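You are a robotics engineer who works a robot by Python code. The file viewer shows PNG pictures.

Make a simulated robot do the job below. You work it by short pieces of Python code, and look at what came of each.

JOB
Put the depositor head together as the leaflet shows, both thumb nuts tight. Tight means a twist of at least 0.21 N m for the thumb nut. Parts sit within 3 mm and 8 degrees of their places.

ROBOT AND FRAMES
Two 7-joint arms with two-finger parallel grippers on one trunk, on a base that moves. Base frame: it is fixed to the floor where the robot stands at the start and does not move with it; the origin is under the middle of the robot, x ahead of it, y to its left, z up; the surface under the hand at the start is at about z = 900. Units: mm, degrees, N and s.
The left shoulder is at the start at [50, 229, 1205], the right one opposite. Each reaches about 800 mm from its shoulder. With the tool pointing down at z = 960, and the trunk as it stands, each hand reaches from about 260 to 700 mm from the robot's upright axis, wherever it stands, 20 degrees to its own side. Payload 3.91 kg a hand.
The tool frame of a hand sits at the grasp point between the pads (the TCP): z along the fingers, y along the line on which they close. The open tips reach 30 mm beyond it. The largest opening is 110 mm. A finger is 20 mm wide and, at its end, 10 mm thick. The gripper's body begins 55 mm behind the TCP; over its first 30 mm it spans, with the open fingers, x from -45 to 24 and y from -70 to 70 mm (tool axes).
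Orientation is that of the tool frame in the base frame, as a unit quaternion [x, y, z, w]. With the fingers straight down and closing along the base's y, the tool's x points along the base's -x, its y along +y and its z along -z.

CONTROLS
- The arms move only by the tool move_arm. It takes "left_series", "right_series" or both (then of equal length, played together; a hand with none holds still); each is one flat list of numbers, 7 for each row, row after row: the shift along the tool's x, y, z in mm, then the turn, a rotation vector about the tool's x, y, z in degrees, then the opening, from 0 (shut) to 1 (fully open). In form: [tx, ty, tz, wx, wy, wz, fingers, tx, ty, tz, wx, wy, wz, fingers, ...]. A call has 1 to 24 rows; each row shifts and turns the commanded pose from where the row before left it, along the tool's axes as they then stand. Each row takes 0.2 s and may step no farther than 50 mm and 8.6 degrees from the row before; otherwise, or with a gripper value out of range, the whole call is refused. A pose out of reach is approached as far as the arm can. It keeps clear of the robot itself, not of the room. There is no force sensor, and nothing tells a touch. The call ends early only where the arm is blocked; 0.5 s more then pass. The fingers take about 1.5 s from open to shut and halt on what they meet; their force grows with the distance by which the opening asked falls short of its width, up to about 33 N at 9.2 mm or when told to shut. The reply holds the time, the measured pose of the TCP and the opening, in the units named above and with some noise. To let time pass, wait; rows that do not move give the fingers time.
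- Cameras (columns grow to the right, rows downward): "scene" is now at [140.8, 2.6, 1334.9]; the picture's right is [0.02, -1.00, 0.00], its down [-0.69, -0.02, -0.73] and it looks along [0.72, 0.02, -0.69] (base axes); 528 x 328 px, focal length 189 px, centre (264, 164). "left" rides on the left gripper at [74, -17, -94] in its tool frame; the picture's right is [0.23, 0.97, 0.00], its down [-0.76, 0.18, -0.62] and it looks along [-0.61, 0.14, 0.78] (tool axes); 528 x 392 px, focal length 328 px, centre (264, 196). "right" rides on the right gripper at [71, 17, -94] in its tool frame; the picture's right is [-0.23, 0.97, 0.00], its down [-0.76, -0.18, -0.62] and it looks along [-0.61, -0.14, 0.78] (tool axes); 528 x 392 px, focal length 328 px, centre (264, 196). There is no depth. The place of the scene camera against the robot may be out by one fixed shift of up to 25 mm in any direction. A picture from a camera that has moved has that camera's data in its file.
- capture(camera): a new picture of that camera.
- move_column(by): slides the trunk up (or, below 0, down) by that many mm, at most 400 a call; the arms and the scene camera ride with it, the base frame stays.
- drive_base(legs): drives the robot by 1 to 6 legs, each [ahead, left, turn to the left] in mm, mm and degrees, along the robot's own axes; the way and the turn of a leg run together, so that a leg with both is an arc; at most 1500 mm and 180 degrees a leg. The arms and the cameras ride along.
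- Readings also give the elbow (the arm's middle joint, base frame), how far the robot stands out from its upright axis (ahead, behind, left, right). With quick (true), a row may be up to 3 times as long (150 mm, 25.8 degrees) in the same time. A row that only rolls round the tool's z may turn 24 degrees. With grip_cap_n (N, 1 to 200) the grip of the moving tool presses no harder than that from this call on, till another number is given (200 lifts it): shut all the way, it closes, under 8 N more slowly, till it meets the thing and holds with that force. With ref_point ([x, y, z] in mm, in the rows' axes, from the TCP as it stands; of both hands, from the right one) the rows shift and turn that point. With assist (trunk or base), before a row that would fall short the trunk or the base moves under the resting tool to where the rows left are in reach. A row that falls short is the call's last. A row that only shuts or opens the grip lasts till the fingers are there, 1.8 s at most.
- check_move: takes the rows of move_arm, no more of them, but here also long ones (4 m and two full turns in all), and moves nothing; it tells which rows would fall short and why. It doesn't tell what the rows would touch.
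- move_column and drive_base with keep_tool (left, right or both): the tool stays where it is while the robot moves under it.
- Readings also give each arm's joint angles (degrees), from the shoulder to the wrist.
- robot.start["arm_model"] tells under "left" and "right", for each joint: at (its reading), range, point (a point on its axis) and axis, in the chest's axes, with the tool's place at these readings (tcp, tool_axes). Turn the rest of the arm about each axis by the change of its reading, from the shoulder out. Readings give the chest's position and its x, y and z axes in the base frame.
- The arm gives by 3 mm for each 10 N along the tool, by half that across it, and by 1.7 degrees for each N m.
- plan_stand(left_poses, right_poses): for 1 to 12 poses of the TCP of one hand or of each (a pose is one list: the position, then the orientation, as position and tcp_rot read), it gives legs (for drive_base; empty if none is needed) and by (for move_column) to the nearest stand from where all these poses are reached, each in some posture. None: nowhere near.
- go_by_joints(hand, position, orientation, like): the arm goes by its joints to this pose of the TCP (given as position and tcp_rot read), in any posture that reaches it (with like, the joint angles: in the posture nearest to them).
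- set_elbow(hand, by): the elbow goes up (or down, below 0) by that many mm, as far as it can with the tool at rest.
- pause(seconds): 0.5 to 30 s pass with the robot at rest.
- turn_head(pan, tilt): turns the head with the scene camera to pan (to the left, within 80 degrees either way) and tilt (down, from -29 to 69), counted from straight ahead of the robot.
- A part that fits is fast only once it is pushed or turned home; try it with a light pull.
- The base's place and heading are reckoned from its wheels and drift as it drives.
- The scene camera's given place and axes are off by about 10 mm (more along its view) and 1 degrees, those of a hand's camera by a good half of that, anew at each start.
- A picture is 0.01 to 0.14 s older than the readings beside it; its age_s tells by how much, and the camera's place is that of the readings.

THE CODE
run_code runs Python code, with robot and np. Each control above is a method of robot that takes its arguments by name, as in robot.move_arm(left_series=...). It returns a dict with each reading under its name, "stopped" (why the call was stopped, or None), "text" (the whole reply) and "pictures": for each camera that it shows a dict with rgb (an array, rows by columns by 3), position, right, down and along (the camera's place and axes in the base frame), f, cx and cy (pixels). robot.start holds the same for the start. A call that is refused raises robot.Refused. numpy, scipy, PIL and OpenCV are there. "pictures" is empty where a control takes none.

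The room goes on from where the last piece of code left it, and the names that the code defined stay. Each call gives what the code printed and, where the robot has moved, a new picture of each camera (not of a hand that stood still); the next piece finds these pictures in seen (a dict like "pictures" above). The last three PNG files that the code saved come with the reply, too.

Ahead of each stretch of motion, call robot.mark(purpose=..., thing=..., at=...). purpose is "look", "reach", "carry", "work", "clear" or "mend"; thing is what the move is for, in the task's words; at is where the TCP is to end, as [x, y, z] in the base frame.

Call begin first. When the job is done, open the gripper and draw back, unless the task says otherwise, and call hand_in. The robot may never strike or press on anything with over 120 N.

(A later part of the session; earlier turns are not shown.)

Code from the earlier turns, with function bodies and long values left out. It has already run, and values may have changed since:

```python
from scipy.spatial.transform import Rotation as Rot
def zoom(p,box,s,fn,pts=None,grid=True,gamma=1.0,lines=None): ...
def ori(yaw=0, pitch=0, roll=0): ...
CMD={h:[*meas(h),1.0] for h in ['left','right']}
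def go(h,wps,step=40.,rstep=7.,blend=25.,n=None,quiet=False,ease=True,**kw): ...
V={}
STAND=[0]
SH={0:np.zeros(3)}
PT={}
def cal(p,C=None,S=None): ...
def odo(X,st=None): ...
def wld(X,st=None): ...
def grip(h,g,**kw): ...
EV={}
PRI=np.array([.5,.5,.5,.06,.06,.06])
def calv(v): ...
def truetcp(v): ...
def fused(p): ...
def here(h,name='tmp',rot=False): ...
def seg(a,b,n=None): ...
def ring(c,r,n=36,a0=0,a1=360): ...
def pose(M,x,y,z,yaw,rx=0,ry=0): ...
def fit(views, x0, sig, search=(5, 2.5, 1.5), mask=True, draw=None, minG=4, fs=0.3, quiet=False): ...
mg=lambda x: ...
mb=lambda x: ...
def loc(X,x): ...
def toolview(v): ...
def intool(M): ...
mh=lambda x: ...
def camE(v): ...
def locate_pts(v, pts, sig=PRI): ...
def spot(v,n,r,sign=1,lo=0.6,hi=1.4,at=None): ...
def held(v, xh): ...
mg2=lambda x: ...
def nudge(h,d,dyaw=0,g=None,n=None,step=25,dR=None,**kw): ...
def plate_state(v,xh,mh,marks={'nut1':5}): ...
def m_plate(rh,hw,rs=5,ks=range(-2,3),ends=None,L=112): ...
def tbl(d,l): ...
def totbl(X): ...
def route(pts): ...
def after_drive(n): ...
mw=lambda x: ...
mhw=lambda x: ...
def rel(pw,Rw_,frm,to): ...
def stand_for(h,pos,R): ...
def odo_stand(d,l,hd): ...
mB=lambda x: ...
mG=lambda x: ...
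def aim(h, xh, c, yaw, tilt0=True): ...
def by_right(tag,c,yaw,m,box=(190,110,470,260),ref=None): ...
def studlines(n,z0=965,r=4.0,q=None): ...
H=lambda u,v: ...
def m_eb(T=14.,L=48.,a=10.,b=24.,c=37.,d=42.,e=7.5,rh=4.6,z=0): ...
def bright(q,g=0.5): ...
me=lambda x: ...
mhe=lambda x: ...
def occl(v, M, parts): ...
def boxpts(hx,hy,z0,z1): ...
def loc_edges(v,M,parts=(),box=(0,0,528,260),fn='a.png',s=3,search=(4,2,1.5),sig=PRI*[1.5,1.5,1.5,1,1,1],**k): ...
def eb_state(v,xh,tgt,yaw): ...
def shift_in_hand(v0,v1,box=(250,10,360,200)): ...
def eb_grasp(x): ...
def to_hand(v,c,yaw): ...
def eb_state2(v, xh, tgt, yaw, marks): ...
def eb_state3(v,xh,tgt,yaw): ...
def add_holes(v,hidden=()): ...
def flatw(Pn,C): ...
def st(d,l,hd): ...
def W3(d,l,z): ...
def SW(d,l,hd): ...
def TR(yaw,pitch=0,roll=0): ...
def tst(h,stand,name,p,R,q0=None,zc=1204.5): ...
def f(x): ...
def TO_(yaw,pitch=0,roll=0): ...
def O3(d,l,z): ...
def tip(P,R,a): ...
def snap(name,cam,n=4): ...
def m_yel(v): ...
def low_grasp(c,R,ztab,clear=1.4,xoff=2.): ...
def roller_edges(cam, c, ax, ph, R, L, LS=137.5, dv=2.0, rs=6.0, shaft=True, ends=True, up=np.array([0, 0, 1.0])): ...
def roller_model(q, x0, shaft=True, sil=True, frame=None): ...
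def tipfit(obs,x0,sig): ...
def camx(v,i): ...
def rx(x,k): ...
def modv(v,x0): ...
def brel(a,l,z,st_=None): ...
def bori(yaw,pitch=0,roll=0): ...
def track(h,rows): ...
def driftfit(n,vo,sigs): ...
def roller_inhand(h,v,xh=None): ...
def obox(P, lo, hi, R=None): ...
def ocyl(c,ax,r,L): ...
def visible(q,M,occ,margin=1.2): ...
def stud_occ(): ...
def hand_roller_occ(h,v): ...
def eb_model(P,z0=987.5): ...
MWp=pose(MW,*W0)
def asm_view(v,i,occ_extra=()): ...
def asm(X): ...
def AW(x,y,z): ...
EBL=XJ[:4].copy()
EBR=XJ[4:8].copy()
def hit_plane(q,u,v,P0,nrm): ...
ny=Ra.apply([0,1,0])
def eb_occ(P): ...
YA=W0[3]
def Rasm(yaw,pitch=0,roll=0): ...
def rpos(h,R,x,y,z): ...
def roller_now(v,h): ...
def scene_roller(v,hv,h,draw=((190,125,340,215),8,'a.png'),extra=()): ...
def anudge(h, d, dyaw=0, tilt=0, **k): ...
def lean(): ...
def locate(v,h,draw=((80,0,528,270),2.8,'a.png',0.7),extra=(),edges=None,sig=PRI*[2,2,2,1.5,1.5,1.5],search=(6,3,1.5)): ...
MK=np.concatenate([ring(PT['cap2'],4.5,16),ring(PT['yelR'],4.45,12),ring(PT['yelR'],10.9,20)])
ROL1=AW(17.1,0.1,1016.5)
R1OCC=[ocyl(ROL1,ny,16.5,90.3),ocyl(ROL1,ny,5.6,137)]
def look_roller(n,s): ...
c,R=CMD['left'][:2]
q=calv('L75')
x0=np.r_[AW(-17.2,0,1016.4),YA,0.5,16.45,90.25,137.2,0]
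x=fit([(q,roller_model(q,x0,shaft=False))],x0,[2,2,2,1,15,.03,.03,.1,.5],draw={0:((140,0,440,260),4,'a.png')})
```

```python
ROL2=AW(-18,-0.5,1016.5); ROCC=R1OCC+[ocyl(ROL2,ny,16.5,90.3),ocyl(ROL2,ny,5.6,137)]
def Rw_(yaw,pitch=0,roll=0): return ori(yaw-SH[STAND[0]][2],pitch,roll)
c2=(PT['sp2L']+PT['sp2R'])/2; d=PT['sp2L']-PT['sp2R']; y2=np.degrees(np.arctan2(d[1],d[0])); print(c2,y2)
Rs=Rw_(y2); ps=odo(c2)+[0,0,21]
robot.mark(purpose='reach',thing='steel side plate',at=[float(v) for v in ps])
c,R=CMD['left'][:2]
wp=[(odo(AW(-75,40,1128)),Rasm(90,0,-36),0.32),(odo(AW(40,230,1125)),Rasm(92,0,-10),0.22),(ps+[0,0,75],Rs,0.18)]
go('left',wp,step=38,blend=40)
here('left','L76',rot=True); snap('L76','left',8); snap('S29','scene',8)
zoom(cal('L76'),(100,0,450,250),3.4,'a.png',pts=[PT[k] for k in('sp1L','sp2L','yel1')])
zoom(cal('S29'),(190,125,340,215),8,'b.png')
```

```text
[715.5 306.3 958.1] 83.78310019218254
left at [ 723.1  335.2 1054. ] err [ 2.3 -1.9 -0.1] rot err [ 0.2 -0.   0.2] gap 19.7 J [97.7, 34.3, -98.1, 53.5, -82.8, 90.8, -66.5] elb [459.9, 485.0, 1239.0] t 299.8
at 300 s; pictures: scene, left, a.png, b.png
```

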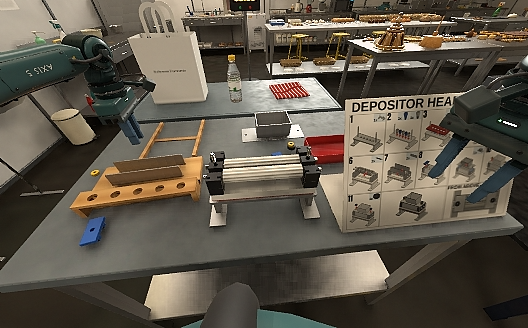

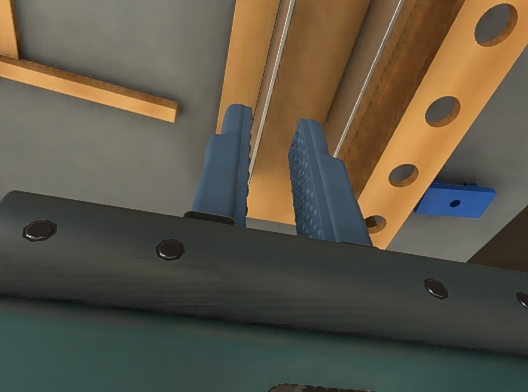

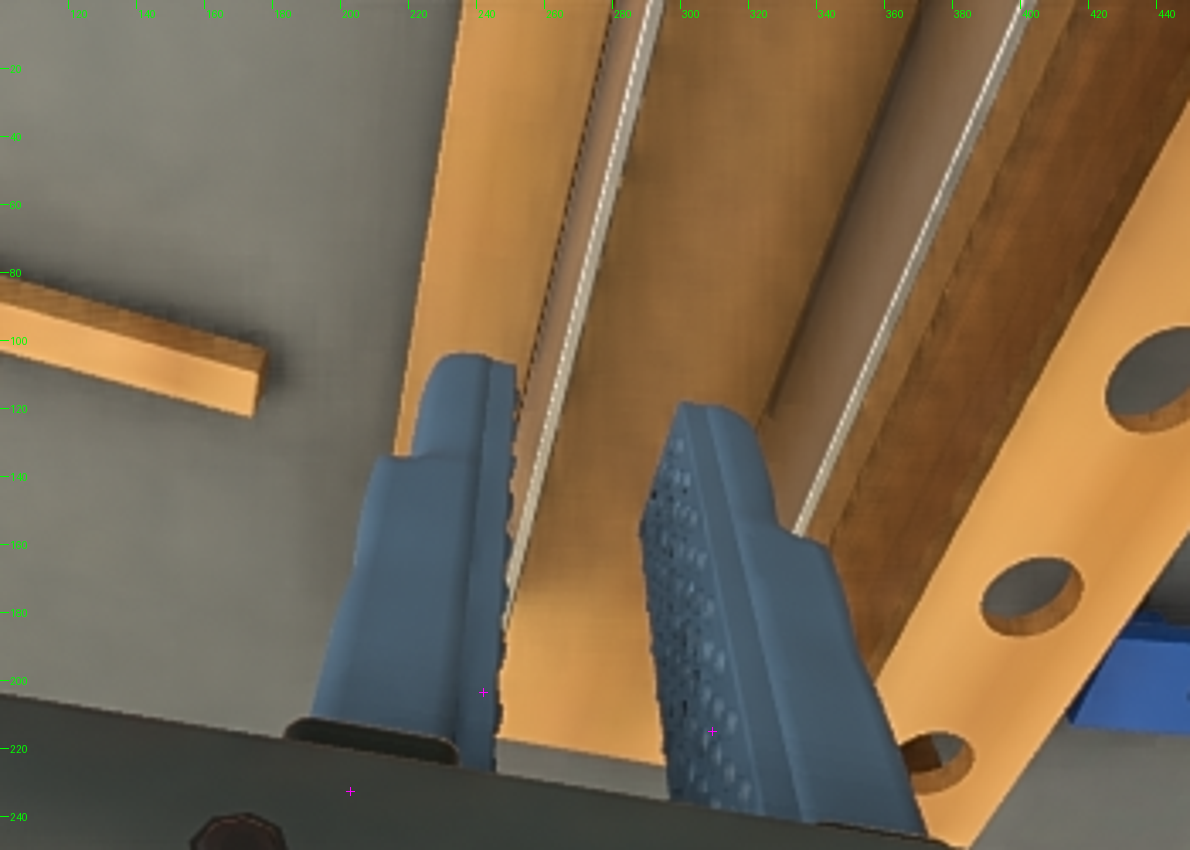

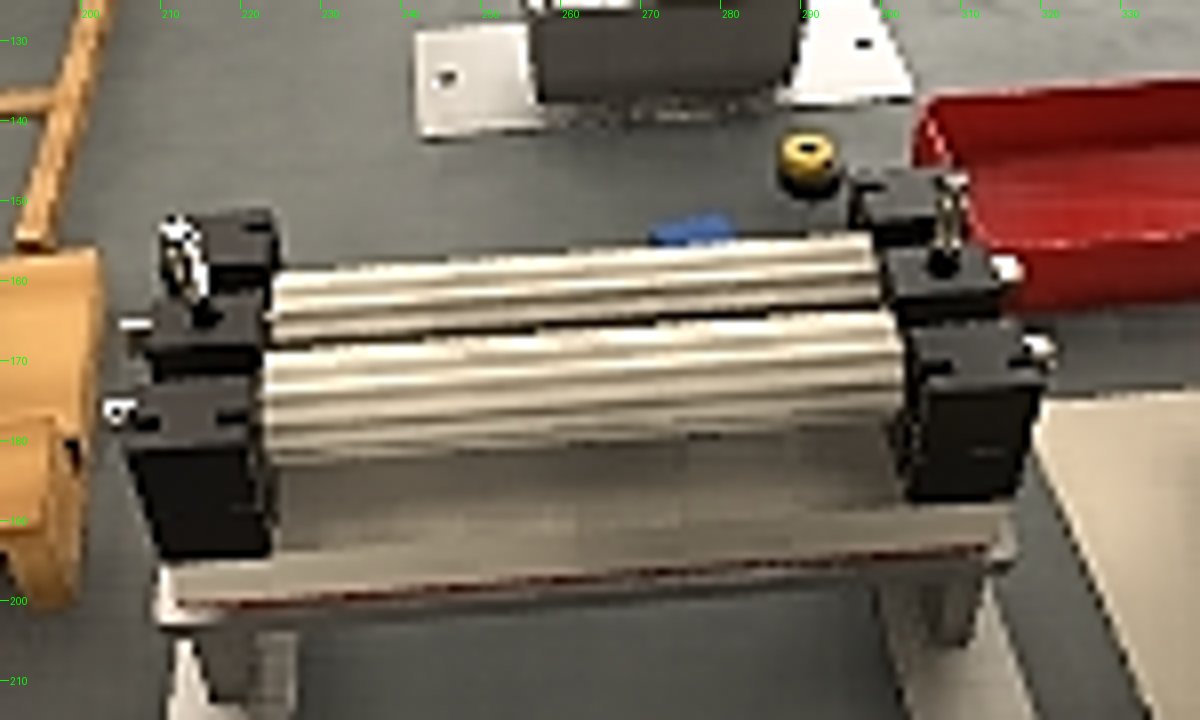

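```python
def sp_pose(x): return np.array(x[:3]),Rot.from_euler('ZXY',[x[3],x[5],x[4]],degrees=True)   # centre of top edge, yaw (axis from y), lean, end tilt
def sp_edges(L,t,H,side,ends=True,bottom=False):
    h=t/2; S=[seg([s*h,-L/2+2,0],[s*h,L/2-2,0],40) for s in(-1,1)]
    if ends:
        S+=[seg([side*h,e*L/2,-2],[side*h,e*L/2,-H+2],8) for e in(-1,1)]+[seg([-h,e*L/2,0],[h,e*L/2,0],2) for e in(-1,1)]
    if bottom: S+=[seg([side*h,-L/2+2,-H],[side*h,L/2-2,-H],30)]
    return np.concatenate(S)
def sp_model(x,L,t,H,side,**k):
    c,R=sp_pose(x); M=sp_edges(L,t,H,side,**k); return M@R.as_matrix().T+c
c1=(PT['sp1L']+PT['sp1R'])/2
holes=np.array([[*PT[k][:2],943.3] for k in('n1','n2','n3','n4','n5')])
def mm(side1,side2):
    def m(x):
        hs=np.concatenate([ring([*(x[14:16]+j*x[16:18]),x[18]],x[19],16) for j in range(5)])
        return np.concatenate([sp_model(x[0:6],x[12],x[13],38,side1),sp_model(x[6:12],x[12],x[13],38,side2),hs,ring(PT['cap1'],4.5,12)])
    return m
x0=np.r_[c1,-6.1,0,0,c2,-6.2,0,0,196.6,2.8,holes[0,:2],(holes[4,:2]-holes[0,:2])/4,943.3,10.3,np.zeros(12)]
sg=np.r_[2,1,1,.5,2,.05,2,1,1,.5,2,.05,.3,.5,1,1,.2,.2,1,1,np.tile(PRI*[3,3,2,1.5,1.5,1.5],2)]
XS=fit([(camx('L70',20),mm(-1,-1)),(camx('L76',26),mm(1,1))],x0,sg,search=(4,2,1.5),draw={0:((0,0,200,210),5,'a.png'),1:((220,0,528,240),4,'b.png')})
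```

```text
fit [660.61 312.95 958.77  -6.     1.14   0.   715.51 307.4  958.93  -5.99   0.23   0.   196.69   2.47 583.74 208.68   5.83  54.85 943.74  11.43  -0.11
   0.74  -0.02  -0.02  -0.     0.02   0.4    0.76   0.33  -0.04   0.     0.04] +- [0.38 0.59 0.44 0.09 1.   0.05 0.43 0.52 0.51 0.12 0.92 0.05 0.3  0.06 0.42 0.38 0.08 0.12 0.44 0.05 0.69 0.6  0.68 0.08 0.08 0.08 0.58 0.52 0.59
 0.08 0.08 0.07] [(162, 0.1), (134, 0.1)]
at 300 s; pictures: a.png, b.png
```

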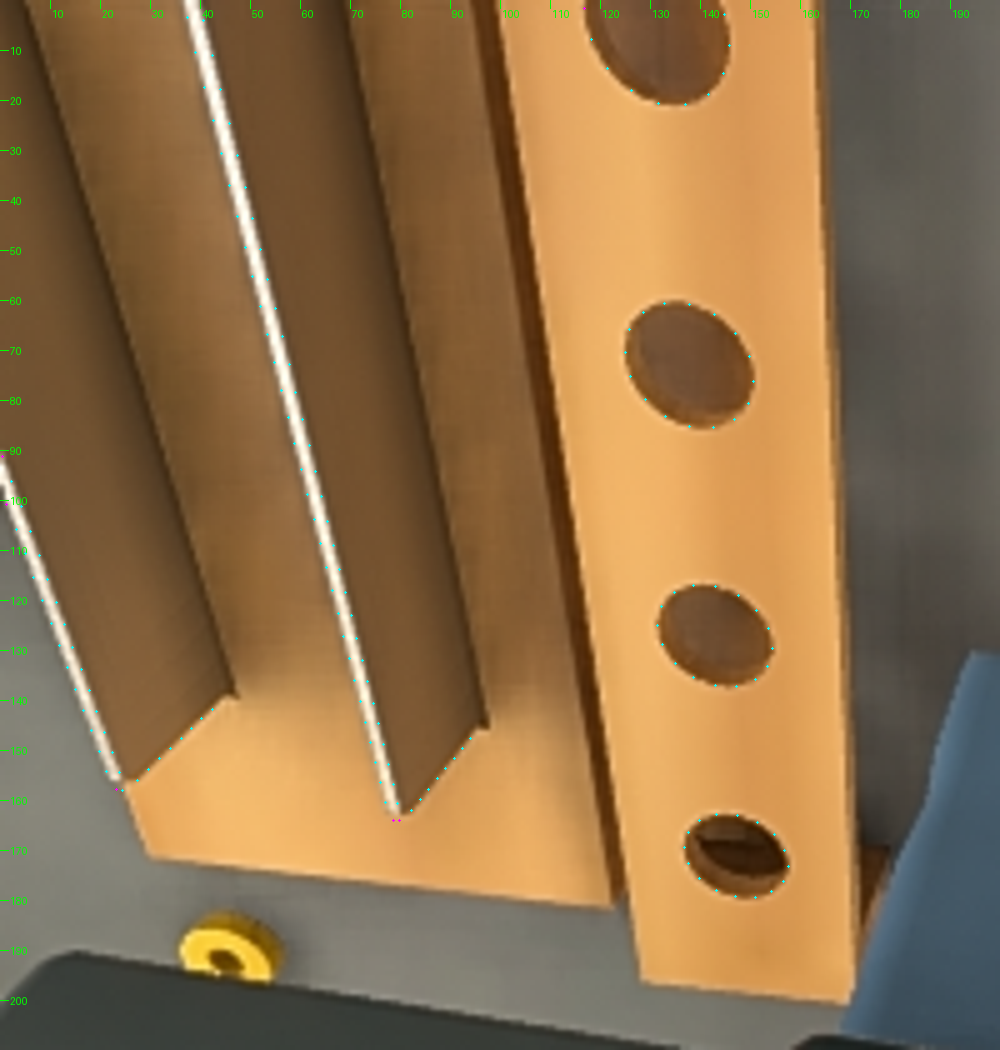

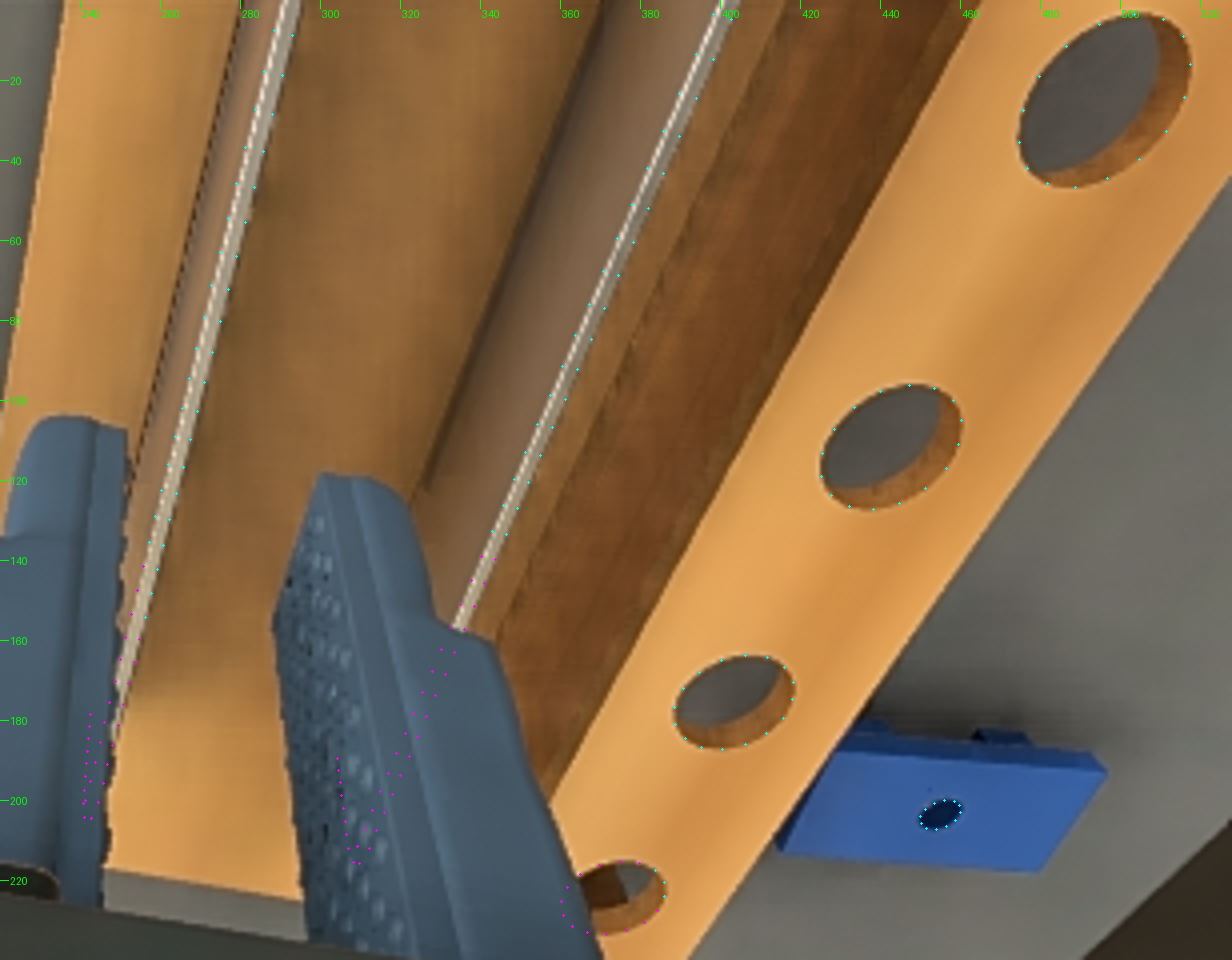

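```python
EV['L70']=XS[20:26].copy(); EV['L76']=XS[26:32].copy(); SP1=XS[0:6].copy(); SP2=XS[6:12].copy()
MRK=np.concatenate([ring([*(XS[14:16]+j*XS[16:18]),XS[18]],XS[19],20) for j in range(5)]+[ring(PT['cap1'],4.5,12)])
def viewoff(v): return truetcp(v)[0]-wld(fused(V[v])[0])
print(viewoff('L76'))
Rs=Rw_(90+SP2[3]); ps=odo(SP2[:3]-viewoff('L76'))+[0,0,21]
go('left',[(ps+[0,0,35],Rs,0.16),(ps+[0,0,0.3],Rs,0.14)],step=20,blend=10)
def look_sp(n,xs,side,other,oside,draw='a.png'):
    here('left',n,rot=True); snap(n,'left',6)
    M=np.concatenate([sp_model(other,196.7,2.5,38,oside),MRK]); 
    X=fit([(camx(n,6),lambda x:np.concatenate([M,sp_model(x[:6],196.7,2.5,38,side,ends=False)]))],np.r_[xs,np.zeros(6)],np.r_[1,.05,.2,.3,.1,.05,PRI*[2,2,2,1.5,1.5,1.5]],search=(5,2.5,1.5),draw={0:((160,0,528,250),3.4,draw)})
    EV[n]=X[6:].copy(); p,R=truetcp(n); c,Rp=sp_pose(X[:6]); print('plate top centre in tool',R.inv().apply(c-p).round(2),'axis',(R.inv().apply(Rp.apply([0,1,0]))*57.3).round(2)); return R.inv().apply(c-p)
look_sp('L77',SP2,1,SP1,1)
```

```text
[-0.5  0.8  0.3]
left at [721.2 339.4 980. ] err [-0.1  2.   0. ] rot err [ 0.2 -0.  -0.1] gap 16.1 J [90.5, 34.9, -98.9, 54.2, -84.7, 83.2, -66.2] elb [460.9, 486.0, 1203.2] t 301.2
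fit [715.71 307.4  958.91  -5.92   0.22   0.    -0.89  -0.16  -0.64   0.02  -0.     0.04] +- [0.17 0.05 0.2  0.11 0.1  0.05 0.19 0.31 0.44 0.07 0.07 0.07] [(96, 0.11)]
plate top centre in tool [ 0.6  1.1 21.4] axis [-57.3   0.1   0.1]
at 301 s; pictures: scene, left, a.png
```

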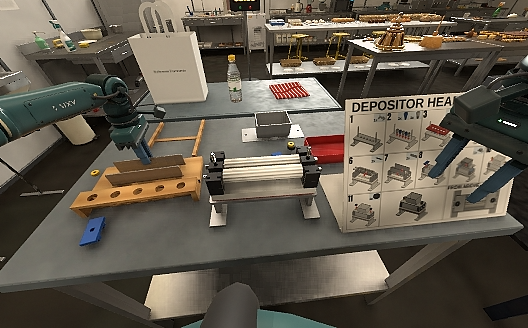

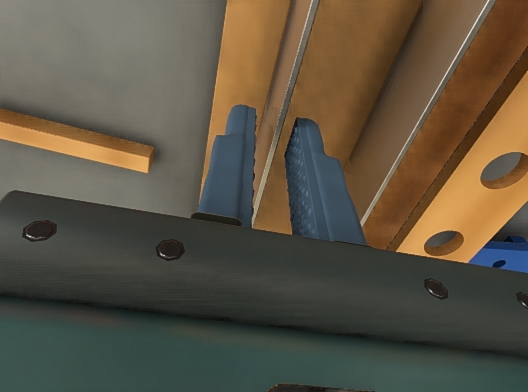

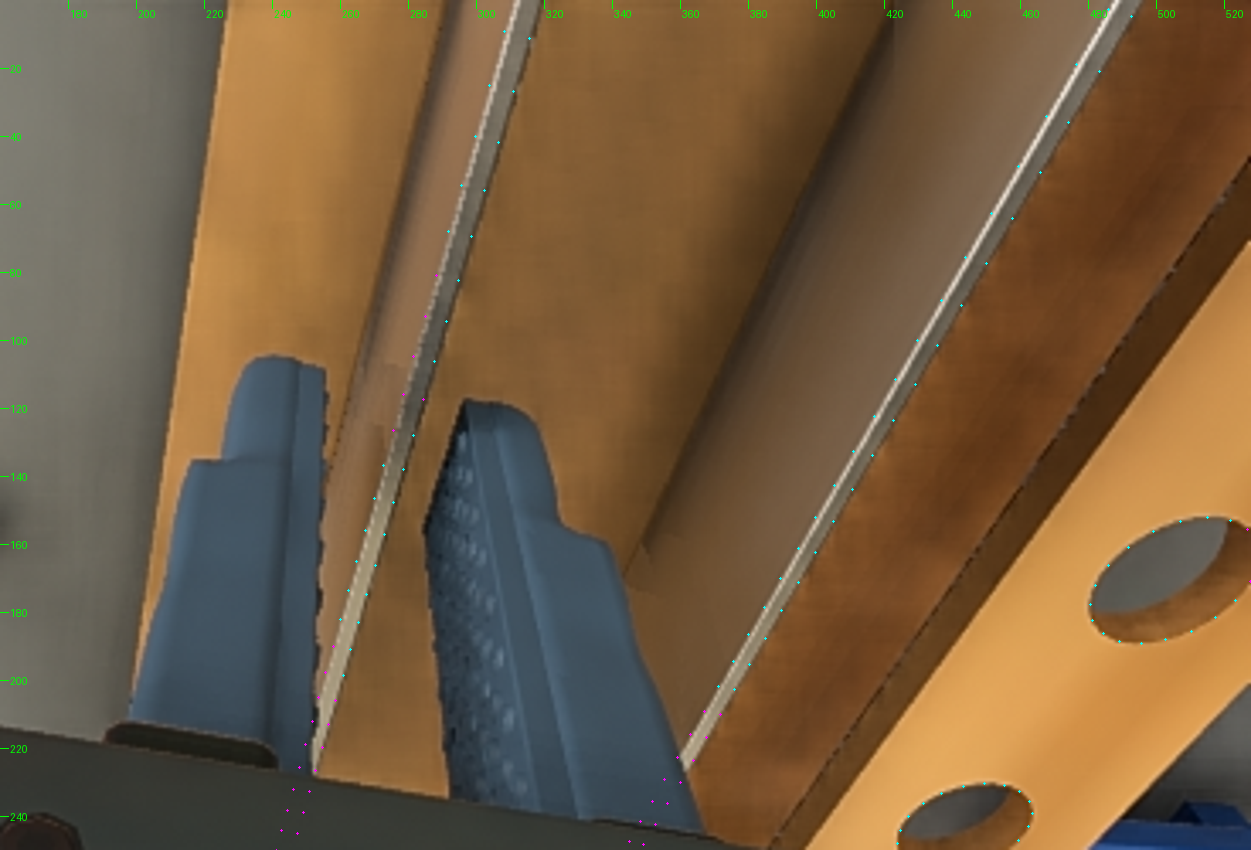

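```python
grip('left',0.0)
ph=look_sp('L78',SP2,1,SP1,1)
robot.mark(purpose='carry',thing='steel side plate',at=[float(v) for v in odo(AW(41,0,1057))])
nudge('left',[0,0,32],step=10)
here('left','L79',rot=True); snap('L79','left',8); snap('S30','scene',8)
zoom(cal('L79'),(200,0,360,240),4,'b.png'); zoom(cal('S30'),(80,120,220,210),8,'c.png')
```

```text
gap 3.1 t 302.0
fit [716.3  307.4  958.91  -6.     0.23   0.    -0.9   -0.18  -0.67   0.03  -0.     0.06] +- [0.21 0.05 0.2  0.21 0.1  0.05 0.18 0.31 0.43 0.07 0.07 0.06] [(91, 0.12)]
plate top centre in tool [ 0.6  0.5 21.4] axis [-57.3   0.1   0.1]
at 303 s; pictures: scene, left, a.png, b.png, c.png
```

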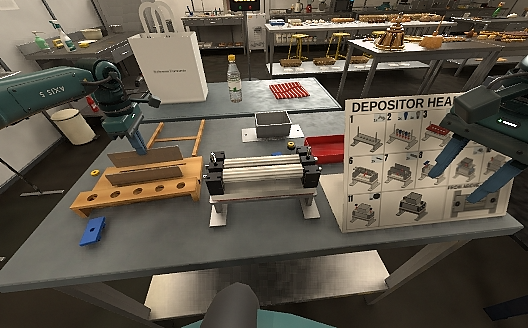

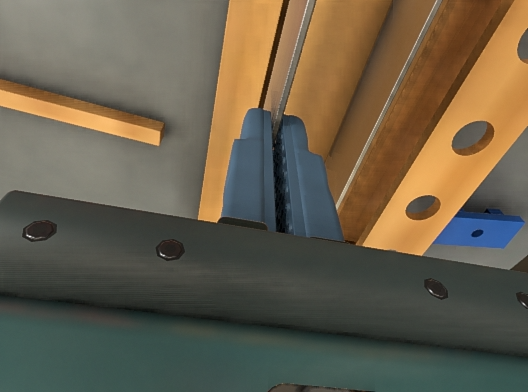

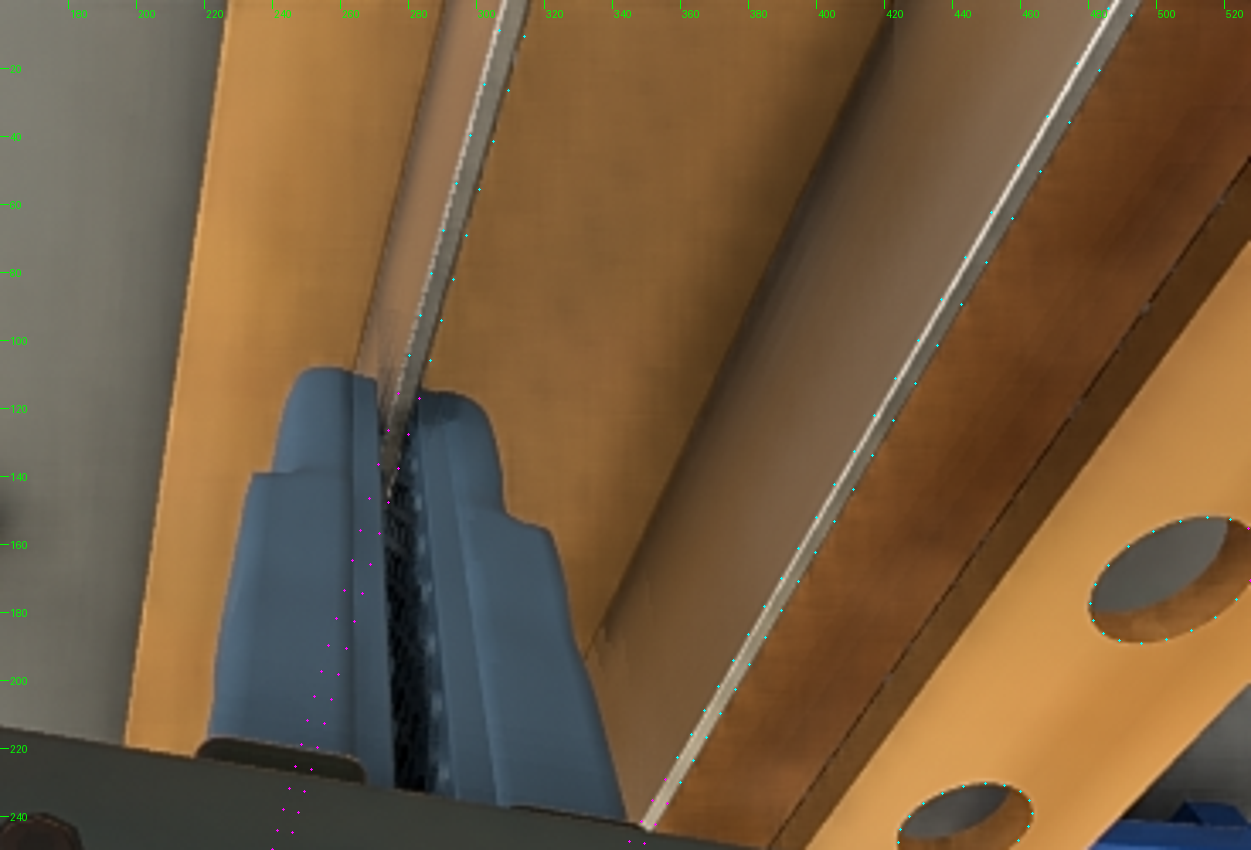

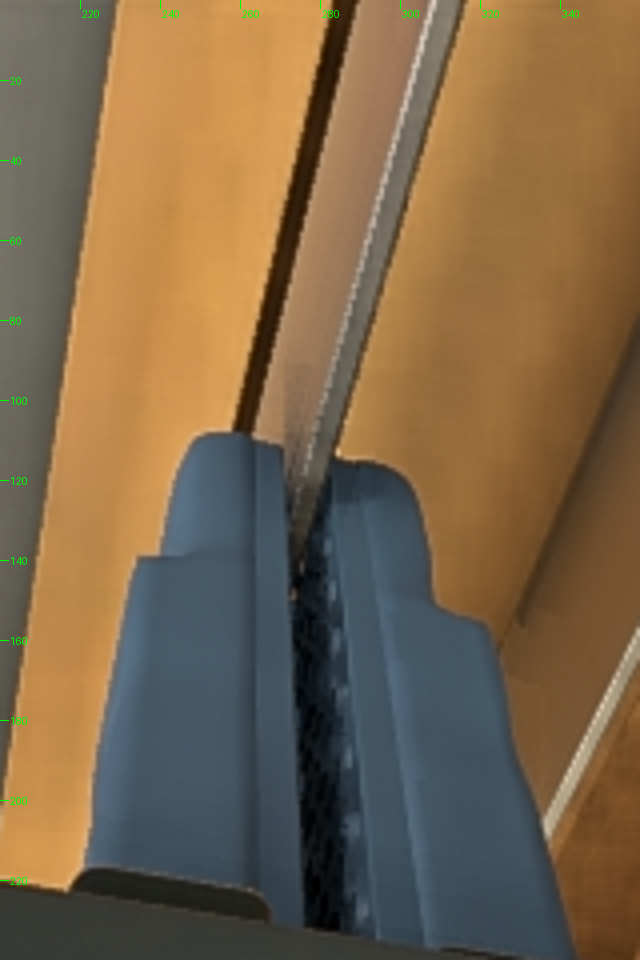

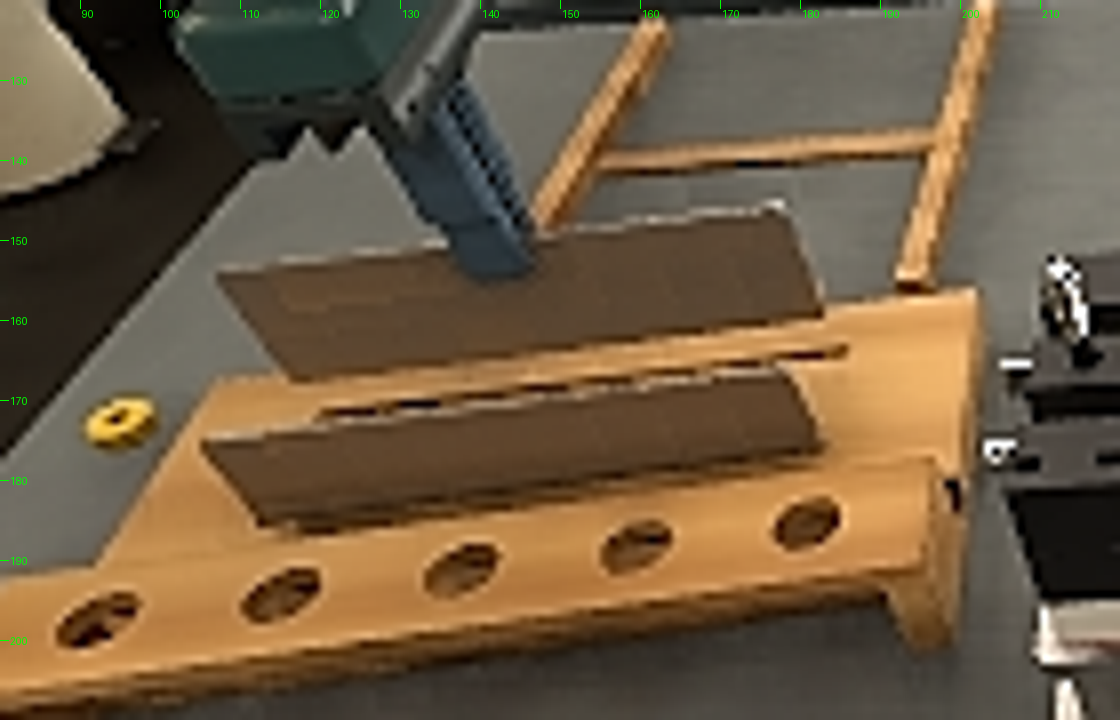

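```python
def plate_world(v,ph,tilt=0):
    p,R=truetcp(v); c=p+R.apply(ph); ax=R.apply([1,0,0]); ax*=np.sign(ax[1]); dn=R.apply([0,0,1])
    yaw=np.degrees(np.arctan2(-ax[0],ax[1])); Z=Rot.from_euler('z',-yaw,degrees=True); d=Z.apply(dn)
    return np.r_[c,yaw,-np.degrees(np.arctan2(d[0],-d[2])),np.degrees(np.arcsin(ax[2]))+tilt]
M=np.concatenate([sp_model(SP1,196.7,2.5,38,1),MRK])
EV['L79']=fit([(camE('L79'),lambda x:M)],np.zeros(6),PRI*[2,2,2,1.5,1.5,1.5],search=(5,2.5,1.5))
x0=plate_world('L79',ph); print(x0)
Ms=np.concatenate([sp_model(SP1,196.7,2.5,38,-1),MRK,ring(PT['yel1']+[0,0,1.5],11,16)])
X=fit([(camx('S30',8),lambda x:np.concatenate([Ms,sp_model(x[:6],x[6],2.5,x[7],-1,bottom=True)]))],np.r_[x0,196.7,48,EV['S25']],np.r_[.5,3,.5,.2,.2,1,1.5,3,3,3,3,.3,.3,.3],search=(2.5,1.5,1.2),draw={0:((80,120,220,210),8,'a.png')})
p,R=truetcp('L79'); print(R.inv().apply(X[:3]-p))
# the hand's own view: top and bottom edge
q=calv('L79'); X2=fit([(q,lambda x:sp_model(np.r_[x[0],x0[1:3],x[1],x[2],x0[5]],196.7,2.6,X[7],1,ends=False,bottom=True))],np.r_[x0[0],x0[3:5]],[1,1,2],search=(5,2.5,1.5),draw={0:((230,0,340,130),7,'b.png')}); print(X2-np.r_[x0[0],x0[3:5]])
```

```text
fit [-0.51  0.85  0.14  0.   -0.02  0.02] +- [0.18 0.3  0.3  0.06 0.06 0.06] [(96, 0.1)]
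[715.4 307.8 990.9  -6.1  -0.    0.1]
fit [715.19 306.42 990.69  -6.04   0.02  -0.09 198.79  53.22   7.43   2.82  -2.4    0.34  -0.24  -0.01] +- [0.44 0.54 0.36 0.19 0.2  0.24 0.79 0.48 1.17 1.42 1.55 0.14 0.14 0.08] [(322, 0.2)]
[ 2.   0.5 21.5]
fit [715.53  -6.15  -0.68] +- [0.14 0.22 0.13] [(24, 0.21)]
[ 0.2 -0.  -0.7]
at 303 s; pictures: a.png, b.png
```

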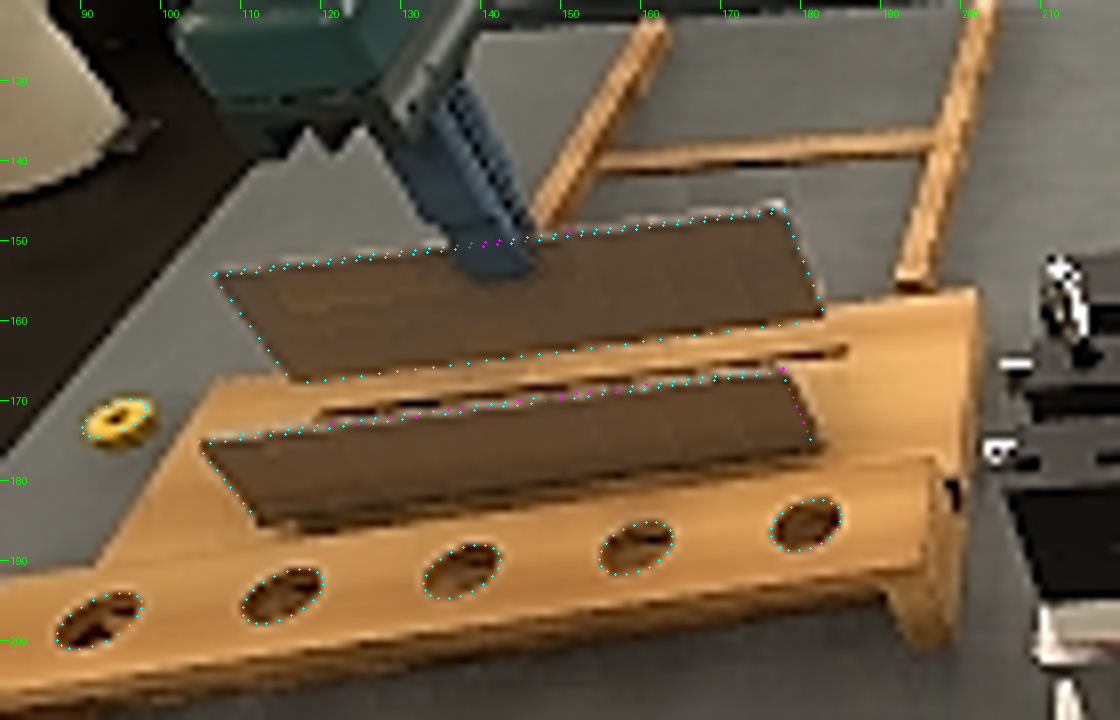

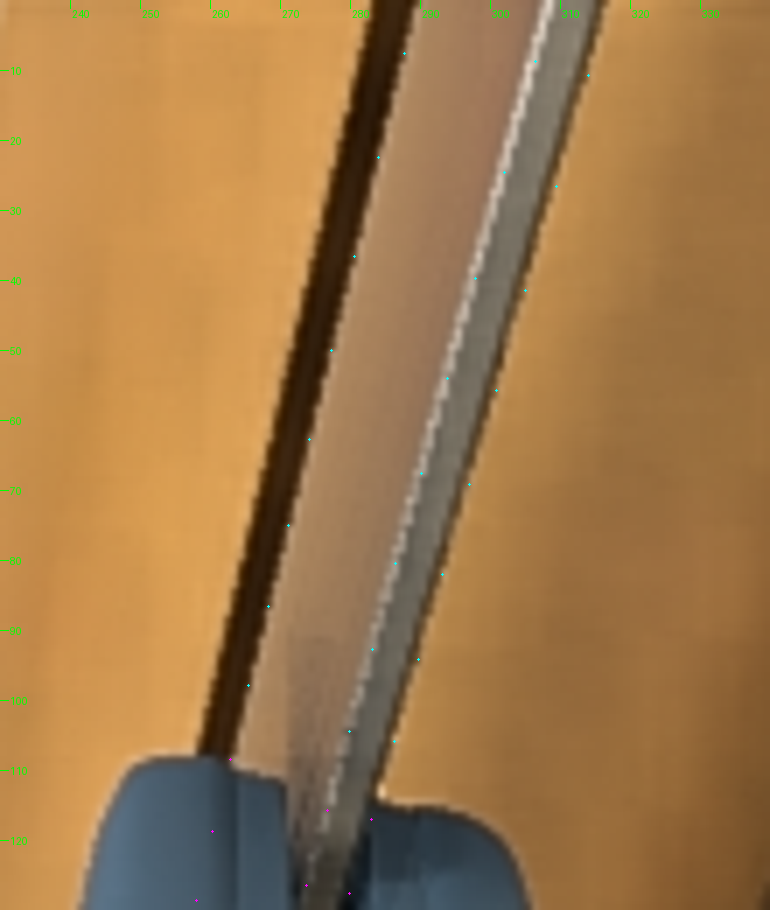

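```python
PH=np.array([1.0,0.35,21.4]); HP=53.3; LP=197.7
Rp=Rasm(90)
def ppos(x,y,zb): return odo(AW(x,y,zb+HP))-Rp.apply(PH)
c=CMD['left'][0]
wp=[(c+[-5,-8,70],CMD['left'][1],0),(ppos(75,200,1068),Rp,0),(ppos(41.2,0,1068),Rp,0),(ppos(41.2,0,1046),Rp,0)]
go('left',wp,step=30,blend=25)
MK2=np.concatenate([MK,ring(PT['nut1']+[0,0,1],4,12)])
def plate_occ(x): c,R=sp_pose(x); return [obox(c,[-1.5,-LP/2,-HP],[1.5,LP/2,0],R)]
def rol_edges(q):
    o=[]
    for cc,ph_ in ((ROL1,0.7),(ROL2,-0.2)):
        x0=np.r_[cc,YA,ph_,16.45,90.25,137.2,0]; o.append(roller_model(q,x0,shaft=False)(x0))
    return o
def report_plate(x,tag):
    c,R=sp_pose(x); e=[asm(c+R.apply([0,s*LP/2,-HP])) for s in(1,-1)]
    print(tag,'bottom corners L',e[0].round(2),'R',e[1].round(2),'mid',((e[0]+e[1])/2).round(2),'lean',round(x[4],2))
def look_plate(n,s,extra=(),side=-1):
    here('left',n,rot=True); EV.pop(n,None); x=plate_world(n,PH)
    locate(n,'left',extra=ROCC+plate_occ(x)+list(extra),edges=MK,draw=((0,0,528,270),2.4,'b.png',0.7)); x0=plate_world(n,PH); report_plate(x0,'hand ')
    snap(s,'scene',10); EV[s]=EV['S25'].copy(); q=calv(s); p,R=truetcp(n)
    hand=[obox(p,[-11,-13,-55],[11,13,30],R),obox(p,[-45,-60,-200],[24,60,-55],R)]
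    occ=eb_occ(EBL)+eb_occ(EBR)+stud_occ()+hand+ROCC+list(extra)
    M=np.concatenate([MWp,eb_model(EBL),eb_model(EBR)]); M=M[visible(q,M,occ+plate_occ(x0),margin=3)]
    pm=lambda x:sp_model(x[:6],x[6],2.5,x[7],-1,bottom=True); ok=visible(q,pm(np.r_[x0,LP,HP]),occ,margin=2)
    X=fit([(camx(s,8),lambda x:np.concatenate([M,pm(x)[ok]]))],np.r_[x0,LP,HP,EV[s]],np.r_[.5,3,.5,.2,.2,1,1.5,1,3,3,3,.3,.3,.3],search=(2,1.5,1.2),draw={0:((190,115,340,205),8,'a.png')},quiet=True)
    EV[s]=X[8:].copy(); report_plate(X[:6],'scene'); print('L,H',X[6:8].round(2),lean())
look_plate('L80','S31')
```

```text
left at [ 538.    31.6 1122.2] err [ 0.  -1.   1.5] rot err [-0.3 -0.2  0.1] gap 3.0 J [105.5, 3.8, -93.2, 67.0, -74.9, 93.8, -27.1] elb [454.1, 320.4, 1286.0] t 307.3
fit [ 1.39  0.3   0.14 -0.01  0.05  0.01] +- [0.42 0.98 1.   0.09 0.08 0.08] [(22, 0.1)]
hand  bottom corners L [  40.    97.6 1047.2] R [  40.1 -100.1 1048. ] mid [  40.    -1.3 1047.6] lean -0.21
scene bottom corners L [  40.2   97.6 1047.5] R [  40.4 -100.1 1048.8] mid [  40.3   -1.2 1048.1] lean -0.17
L,H [198.3  53.8] ([0.0, 0.0], 1203.5)
at 307 s; pictures: scene, left, b.png, a.png
```

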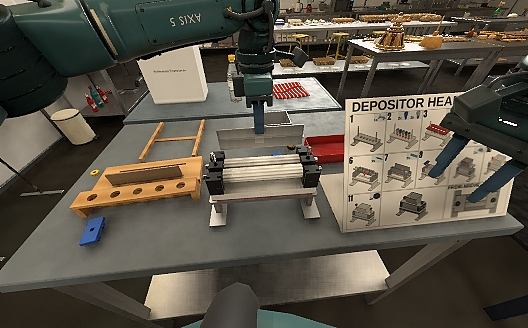

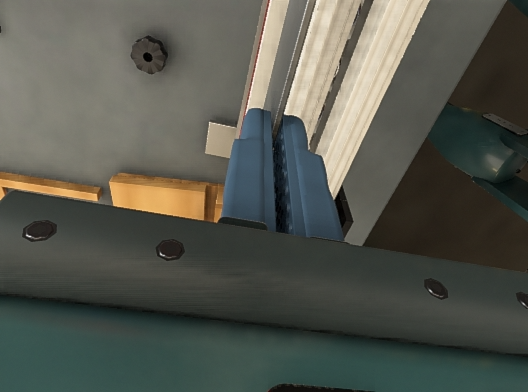

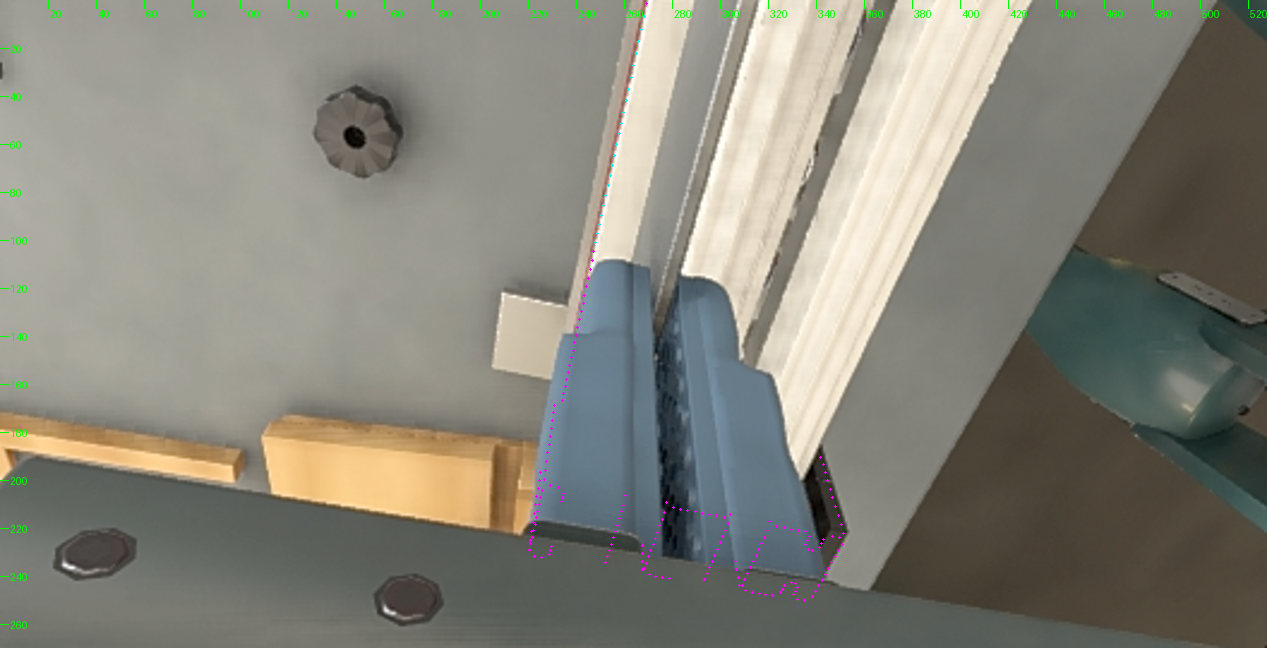

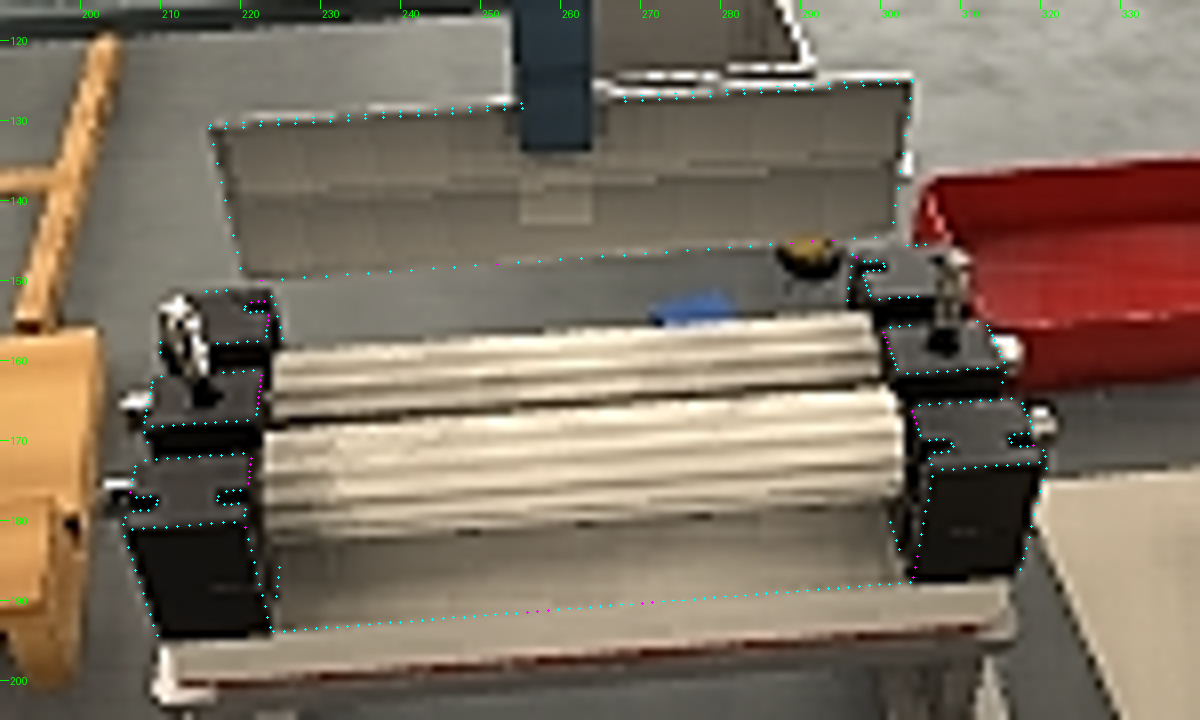

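```python
def look_plate(n,s,extra=(),side=-1,new=True):
    if new: here('left',n,rot=True); snap(s,'scene',10)
    EV.pop(n,None); x=plate_world(n,PH); q=cal(n)
    re=rol_edges(q); E=[MK,ring(PT['nut1'],4.1,24)]
    for k,m in enumerate(re):
        other=[ocyl((ROL1,ROL2)[1-k],ny,16.5,90.3)]; E.append(m[visible(q,m,other+plate_occ(x)+eb_occ(EBL)+list(extra))])
    occ=eb_occ(EBL)+eb_occ(EBR)+stud_occ()+ROCC+plate_occ(x)+list(extra)
    M=np.concatenate([MWp,eb_model(EBL),eb_model(EBR)]); M=np.concatenate([M[visible(q,M,occ)]]+E)
    EV[n]=fit([(camE(n),lambda x:M)],np.zeros(6),PRI*[2,2,2,1.5,1.5,1.5],search=(5,2.5,1.5),minG=3,draw={0:((100,0,460,250),3.4,'b.png',0.8)})
    x0=plate_world(n,PH); report_plate(x0,'hand ')
    EV[s]=EV['S25'].copy(); q=calv(s); p,R=truetcp(n)
    hand=[obox(p,[-11,-13,-55],[11,13,30],R),obox(p,[-45,-60,-200],[24,60,-55],R)]
    occ=eb_occ(EBL)+eb_occ(EBR)+stud_occ()+hand+ROCC+list(extra)
    M=np.concatenate([MWp,eb_model(EBL),eb_model(EBR)]); M=M[visible(q,M,occ+plate_occ(x0),margin=3)]
    pm=lambda x:sp_model(x[:6],x[6],2.5,x[7],-1,bottom=True); ok=visible(q,pm(np.r_[x0,LP,HP]),occ,margin=2)
    X=fit([(camx(s,8),lambda x:np.concatenate([M,pm(x)[ok]]))],np.r_[x0,LP,HP,EV[s]],np.r_[.5,3,.5,.2,.2,1,1.5,1,3,3,3,.3,.3,.3],search=(2,1.5,1.2),draw={0:((190,115,340,205),8,'a.png')},quiet=True)
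    EV[s]=X[8:].copy(); report_plate(X[:6],'scene'); print('L,H',X[6:8].round(2),lean())
HP=53.8; LP=198
look_plate('L80','S31',new=False)
for P,sg in((EBL,-1),(EBR,1)):
    print('groove end',[asm(pose(np.array([[x_,sg*8.1,0]]),*P)[0]).round(2) for x_ in(40.95,-40.95)])
```

```text
fit [ 1.03  2.24 -0.24 -0.07  0.01  0.01] +- [0.29 0.4  0.29 0.08 0.06 0.07] [(77, 0.1)]
hand  bottom corners L [  40.1   99.3 1048.4] R [  40.2  -98.7 1049. ] mid [  40.2    0.3 1048.7] lean -0.22
scene bottom corners L [  40.    97.8 1047.5] R [  40.1 -100.2 1048.9] mid [  40.1   -1.2 1048.2] lean -0.2
L,H [198.3  54.2] ([0.0, 0.0], 1203.5)
groove end [array([  41.4,   99.8, 1035.3]), array([ -40.5,  100.1, 1035.3])]
groove end [array([  41. ,  -99.8, 1035.7]), array([ -40.9,  -99.8, 1035.7])]
at 307 s; pictures: b.png, a.png
```

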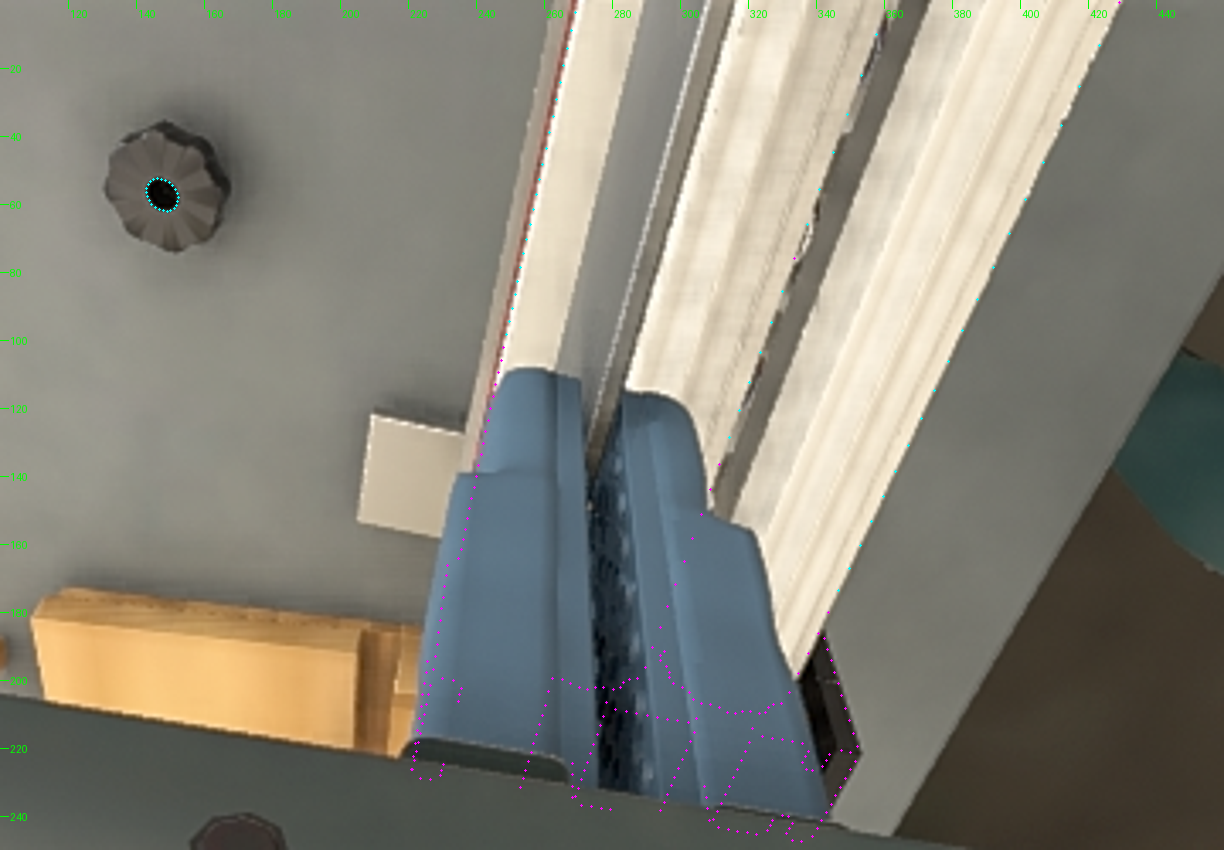

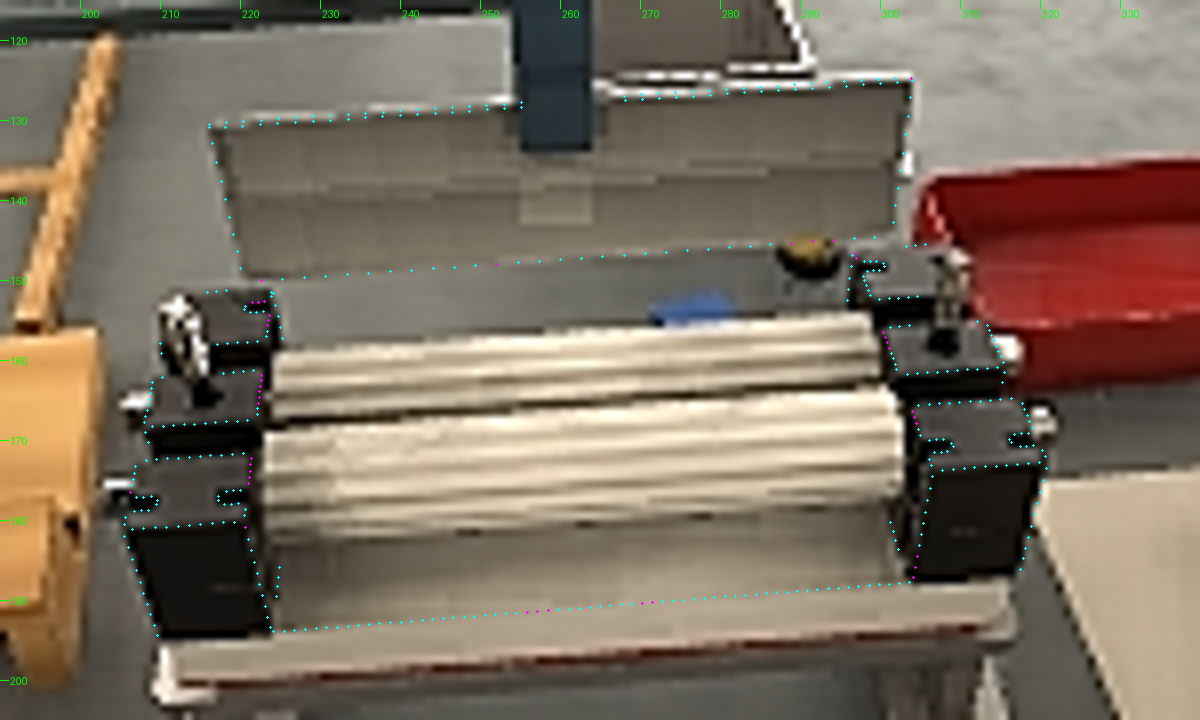

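```python
PH=np.array([1.7,0.35,21.4])
anudge('left',[1.0,0.6,-9.5],n=4)
look_plate('L81','S32')
```

```text
fit [ 0.23  0.96 -0.54 -0.02 -0.06  0.01] +- [0.29 0.39 0.27 0.08 0.06 0.07] [(77, 0.12)]
hand  bottom corners L [  41.2   99.8 1038.9] R [  41.   -98.2 1039.4] mid [  41.1    0.8 1039.2] lean -0.23
scene bottom corners L [  41.3   98.6 1038.1] R [  41.1  -99.4 1040.2] mid [  41.2   -0.4 1039.2] lean -0.2
L,H [198.2  54.4] ([0.1, 0.0], 1203.5)
at 308 s; pictures: scene, left, b.png, a.png
```

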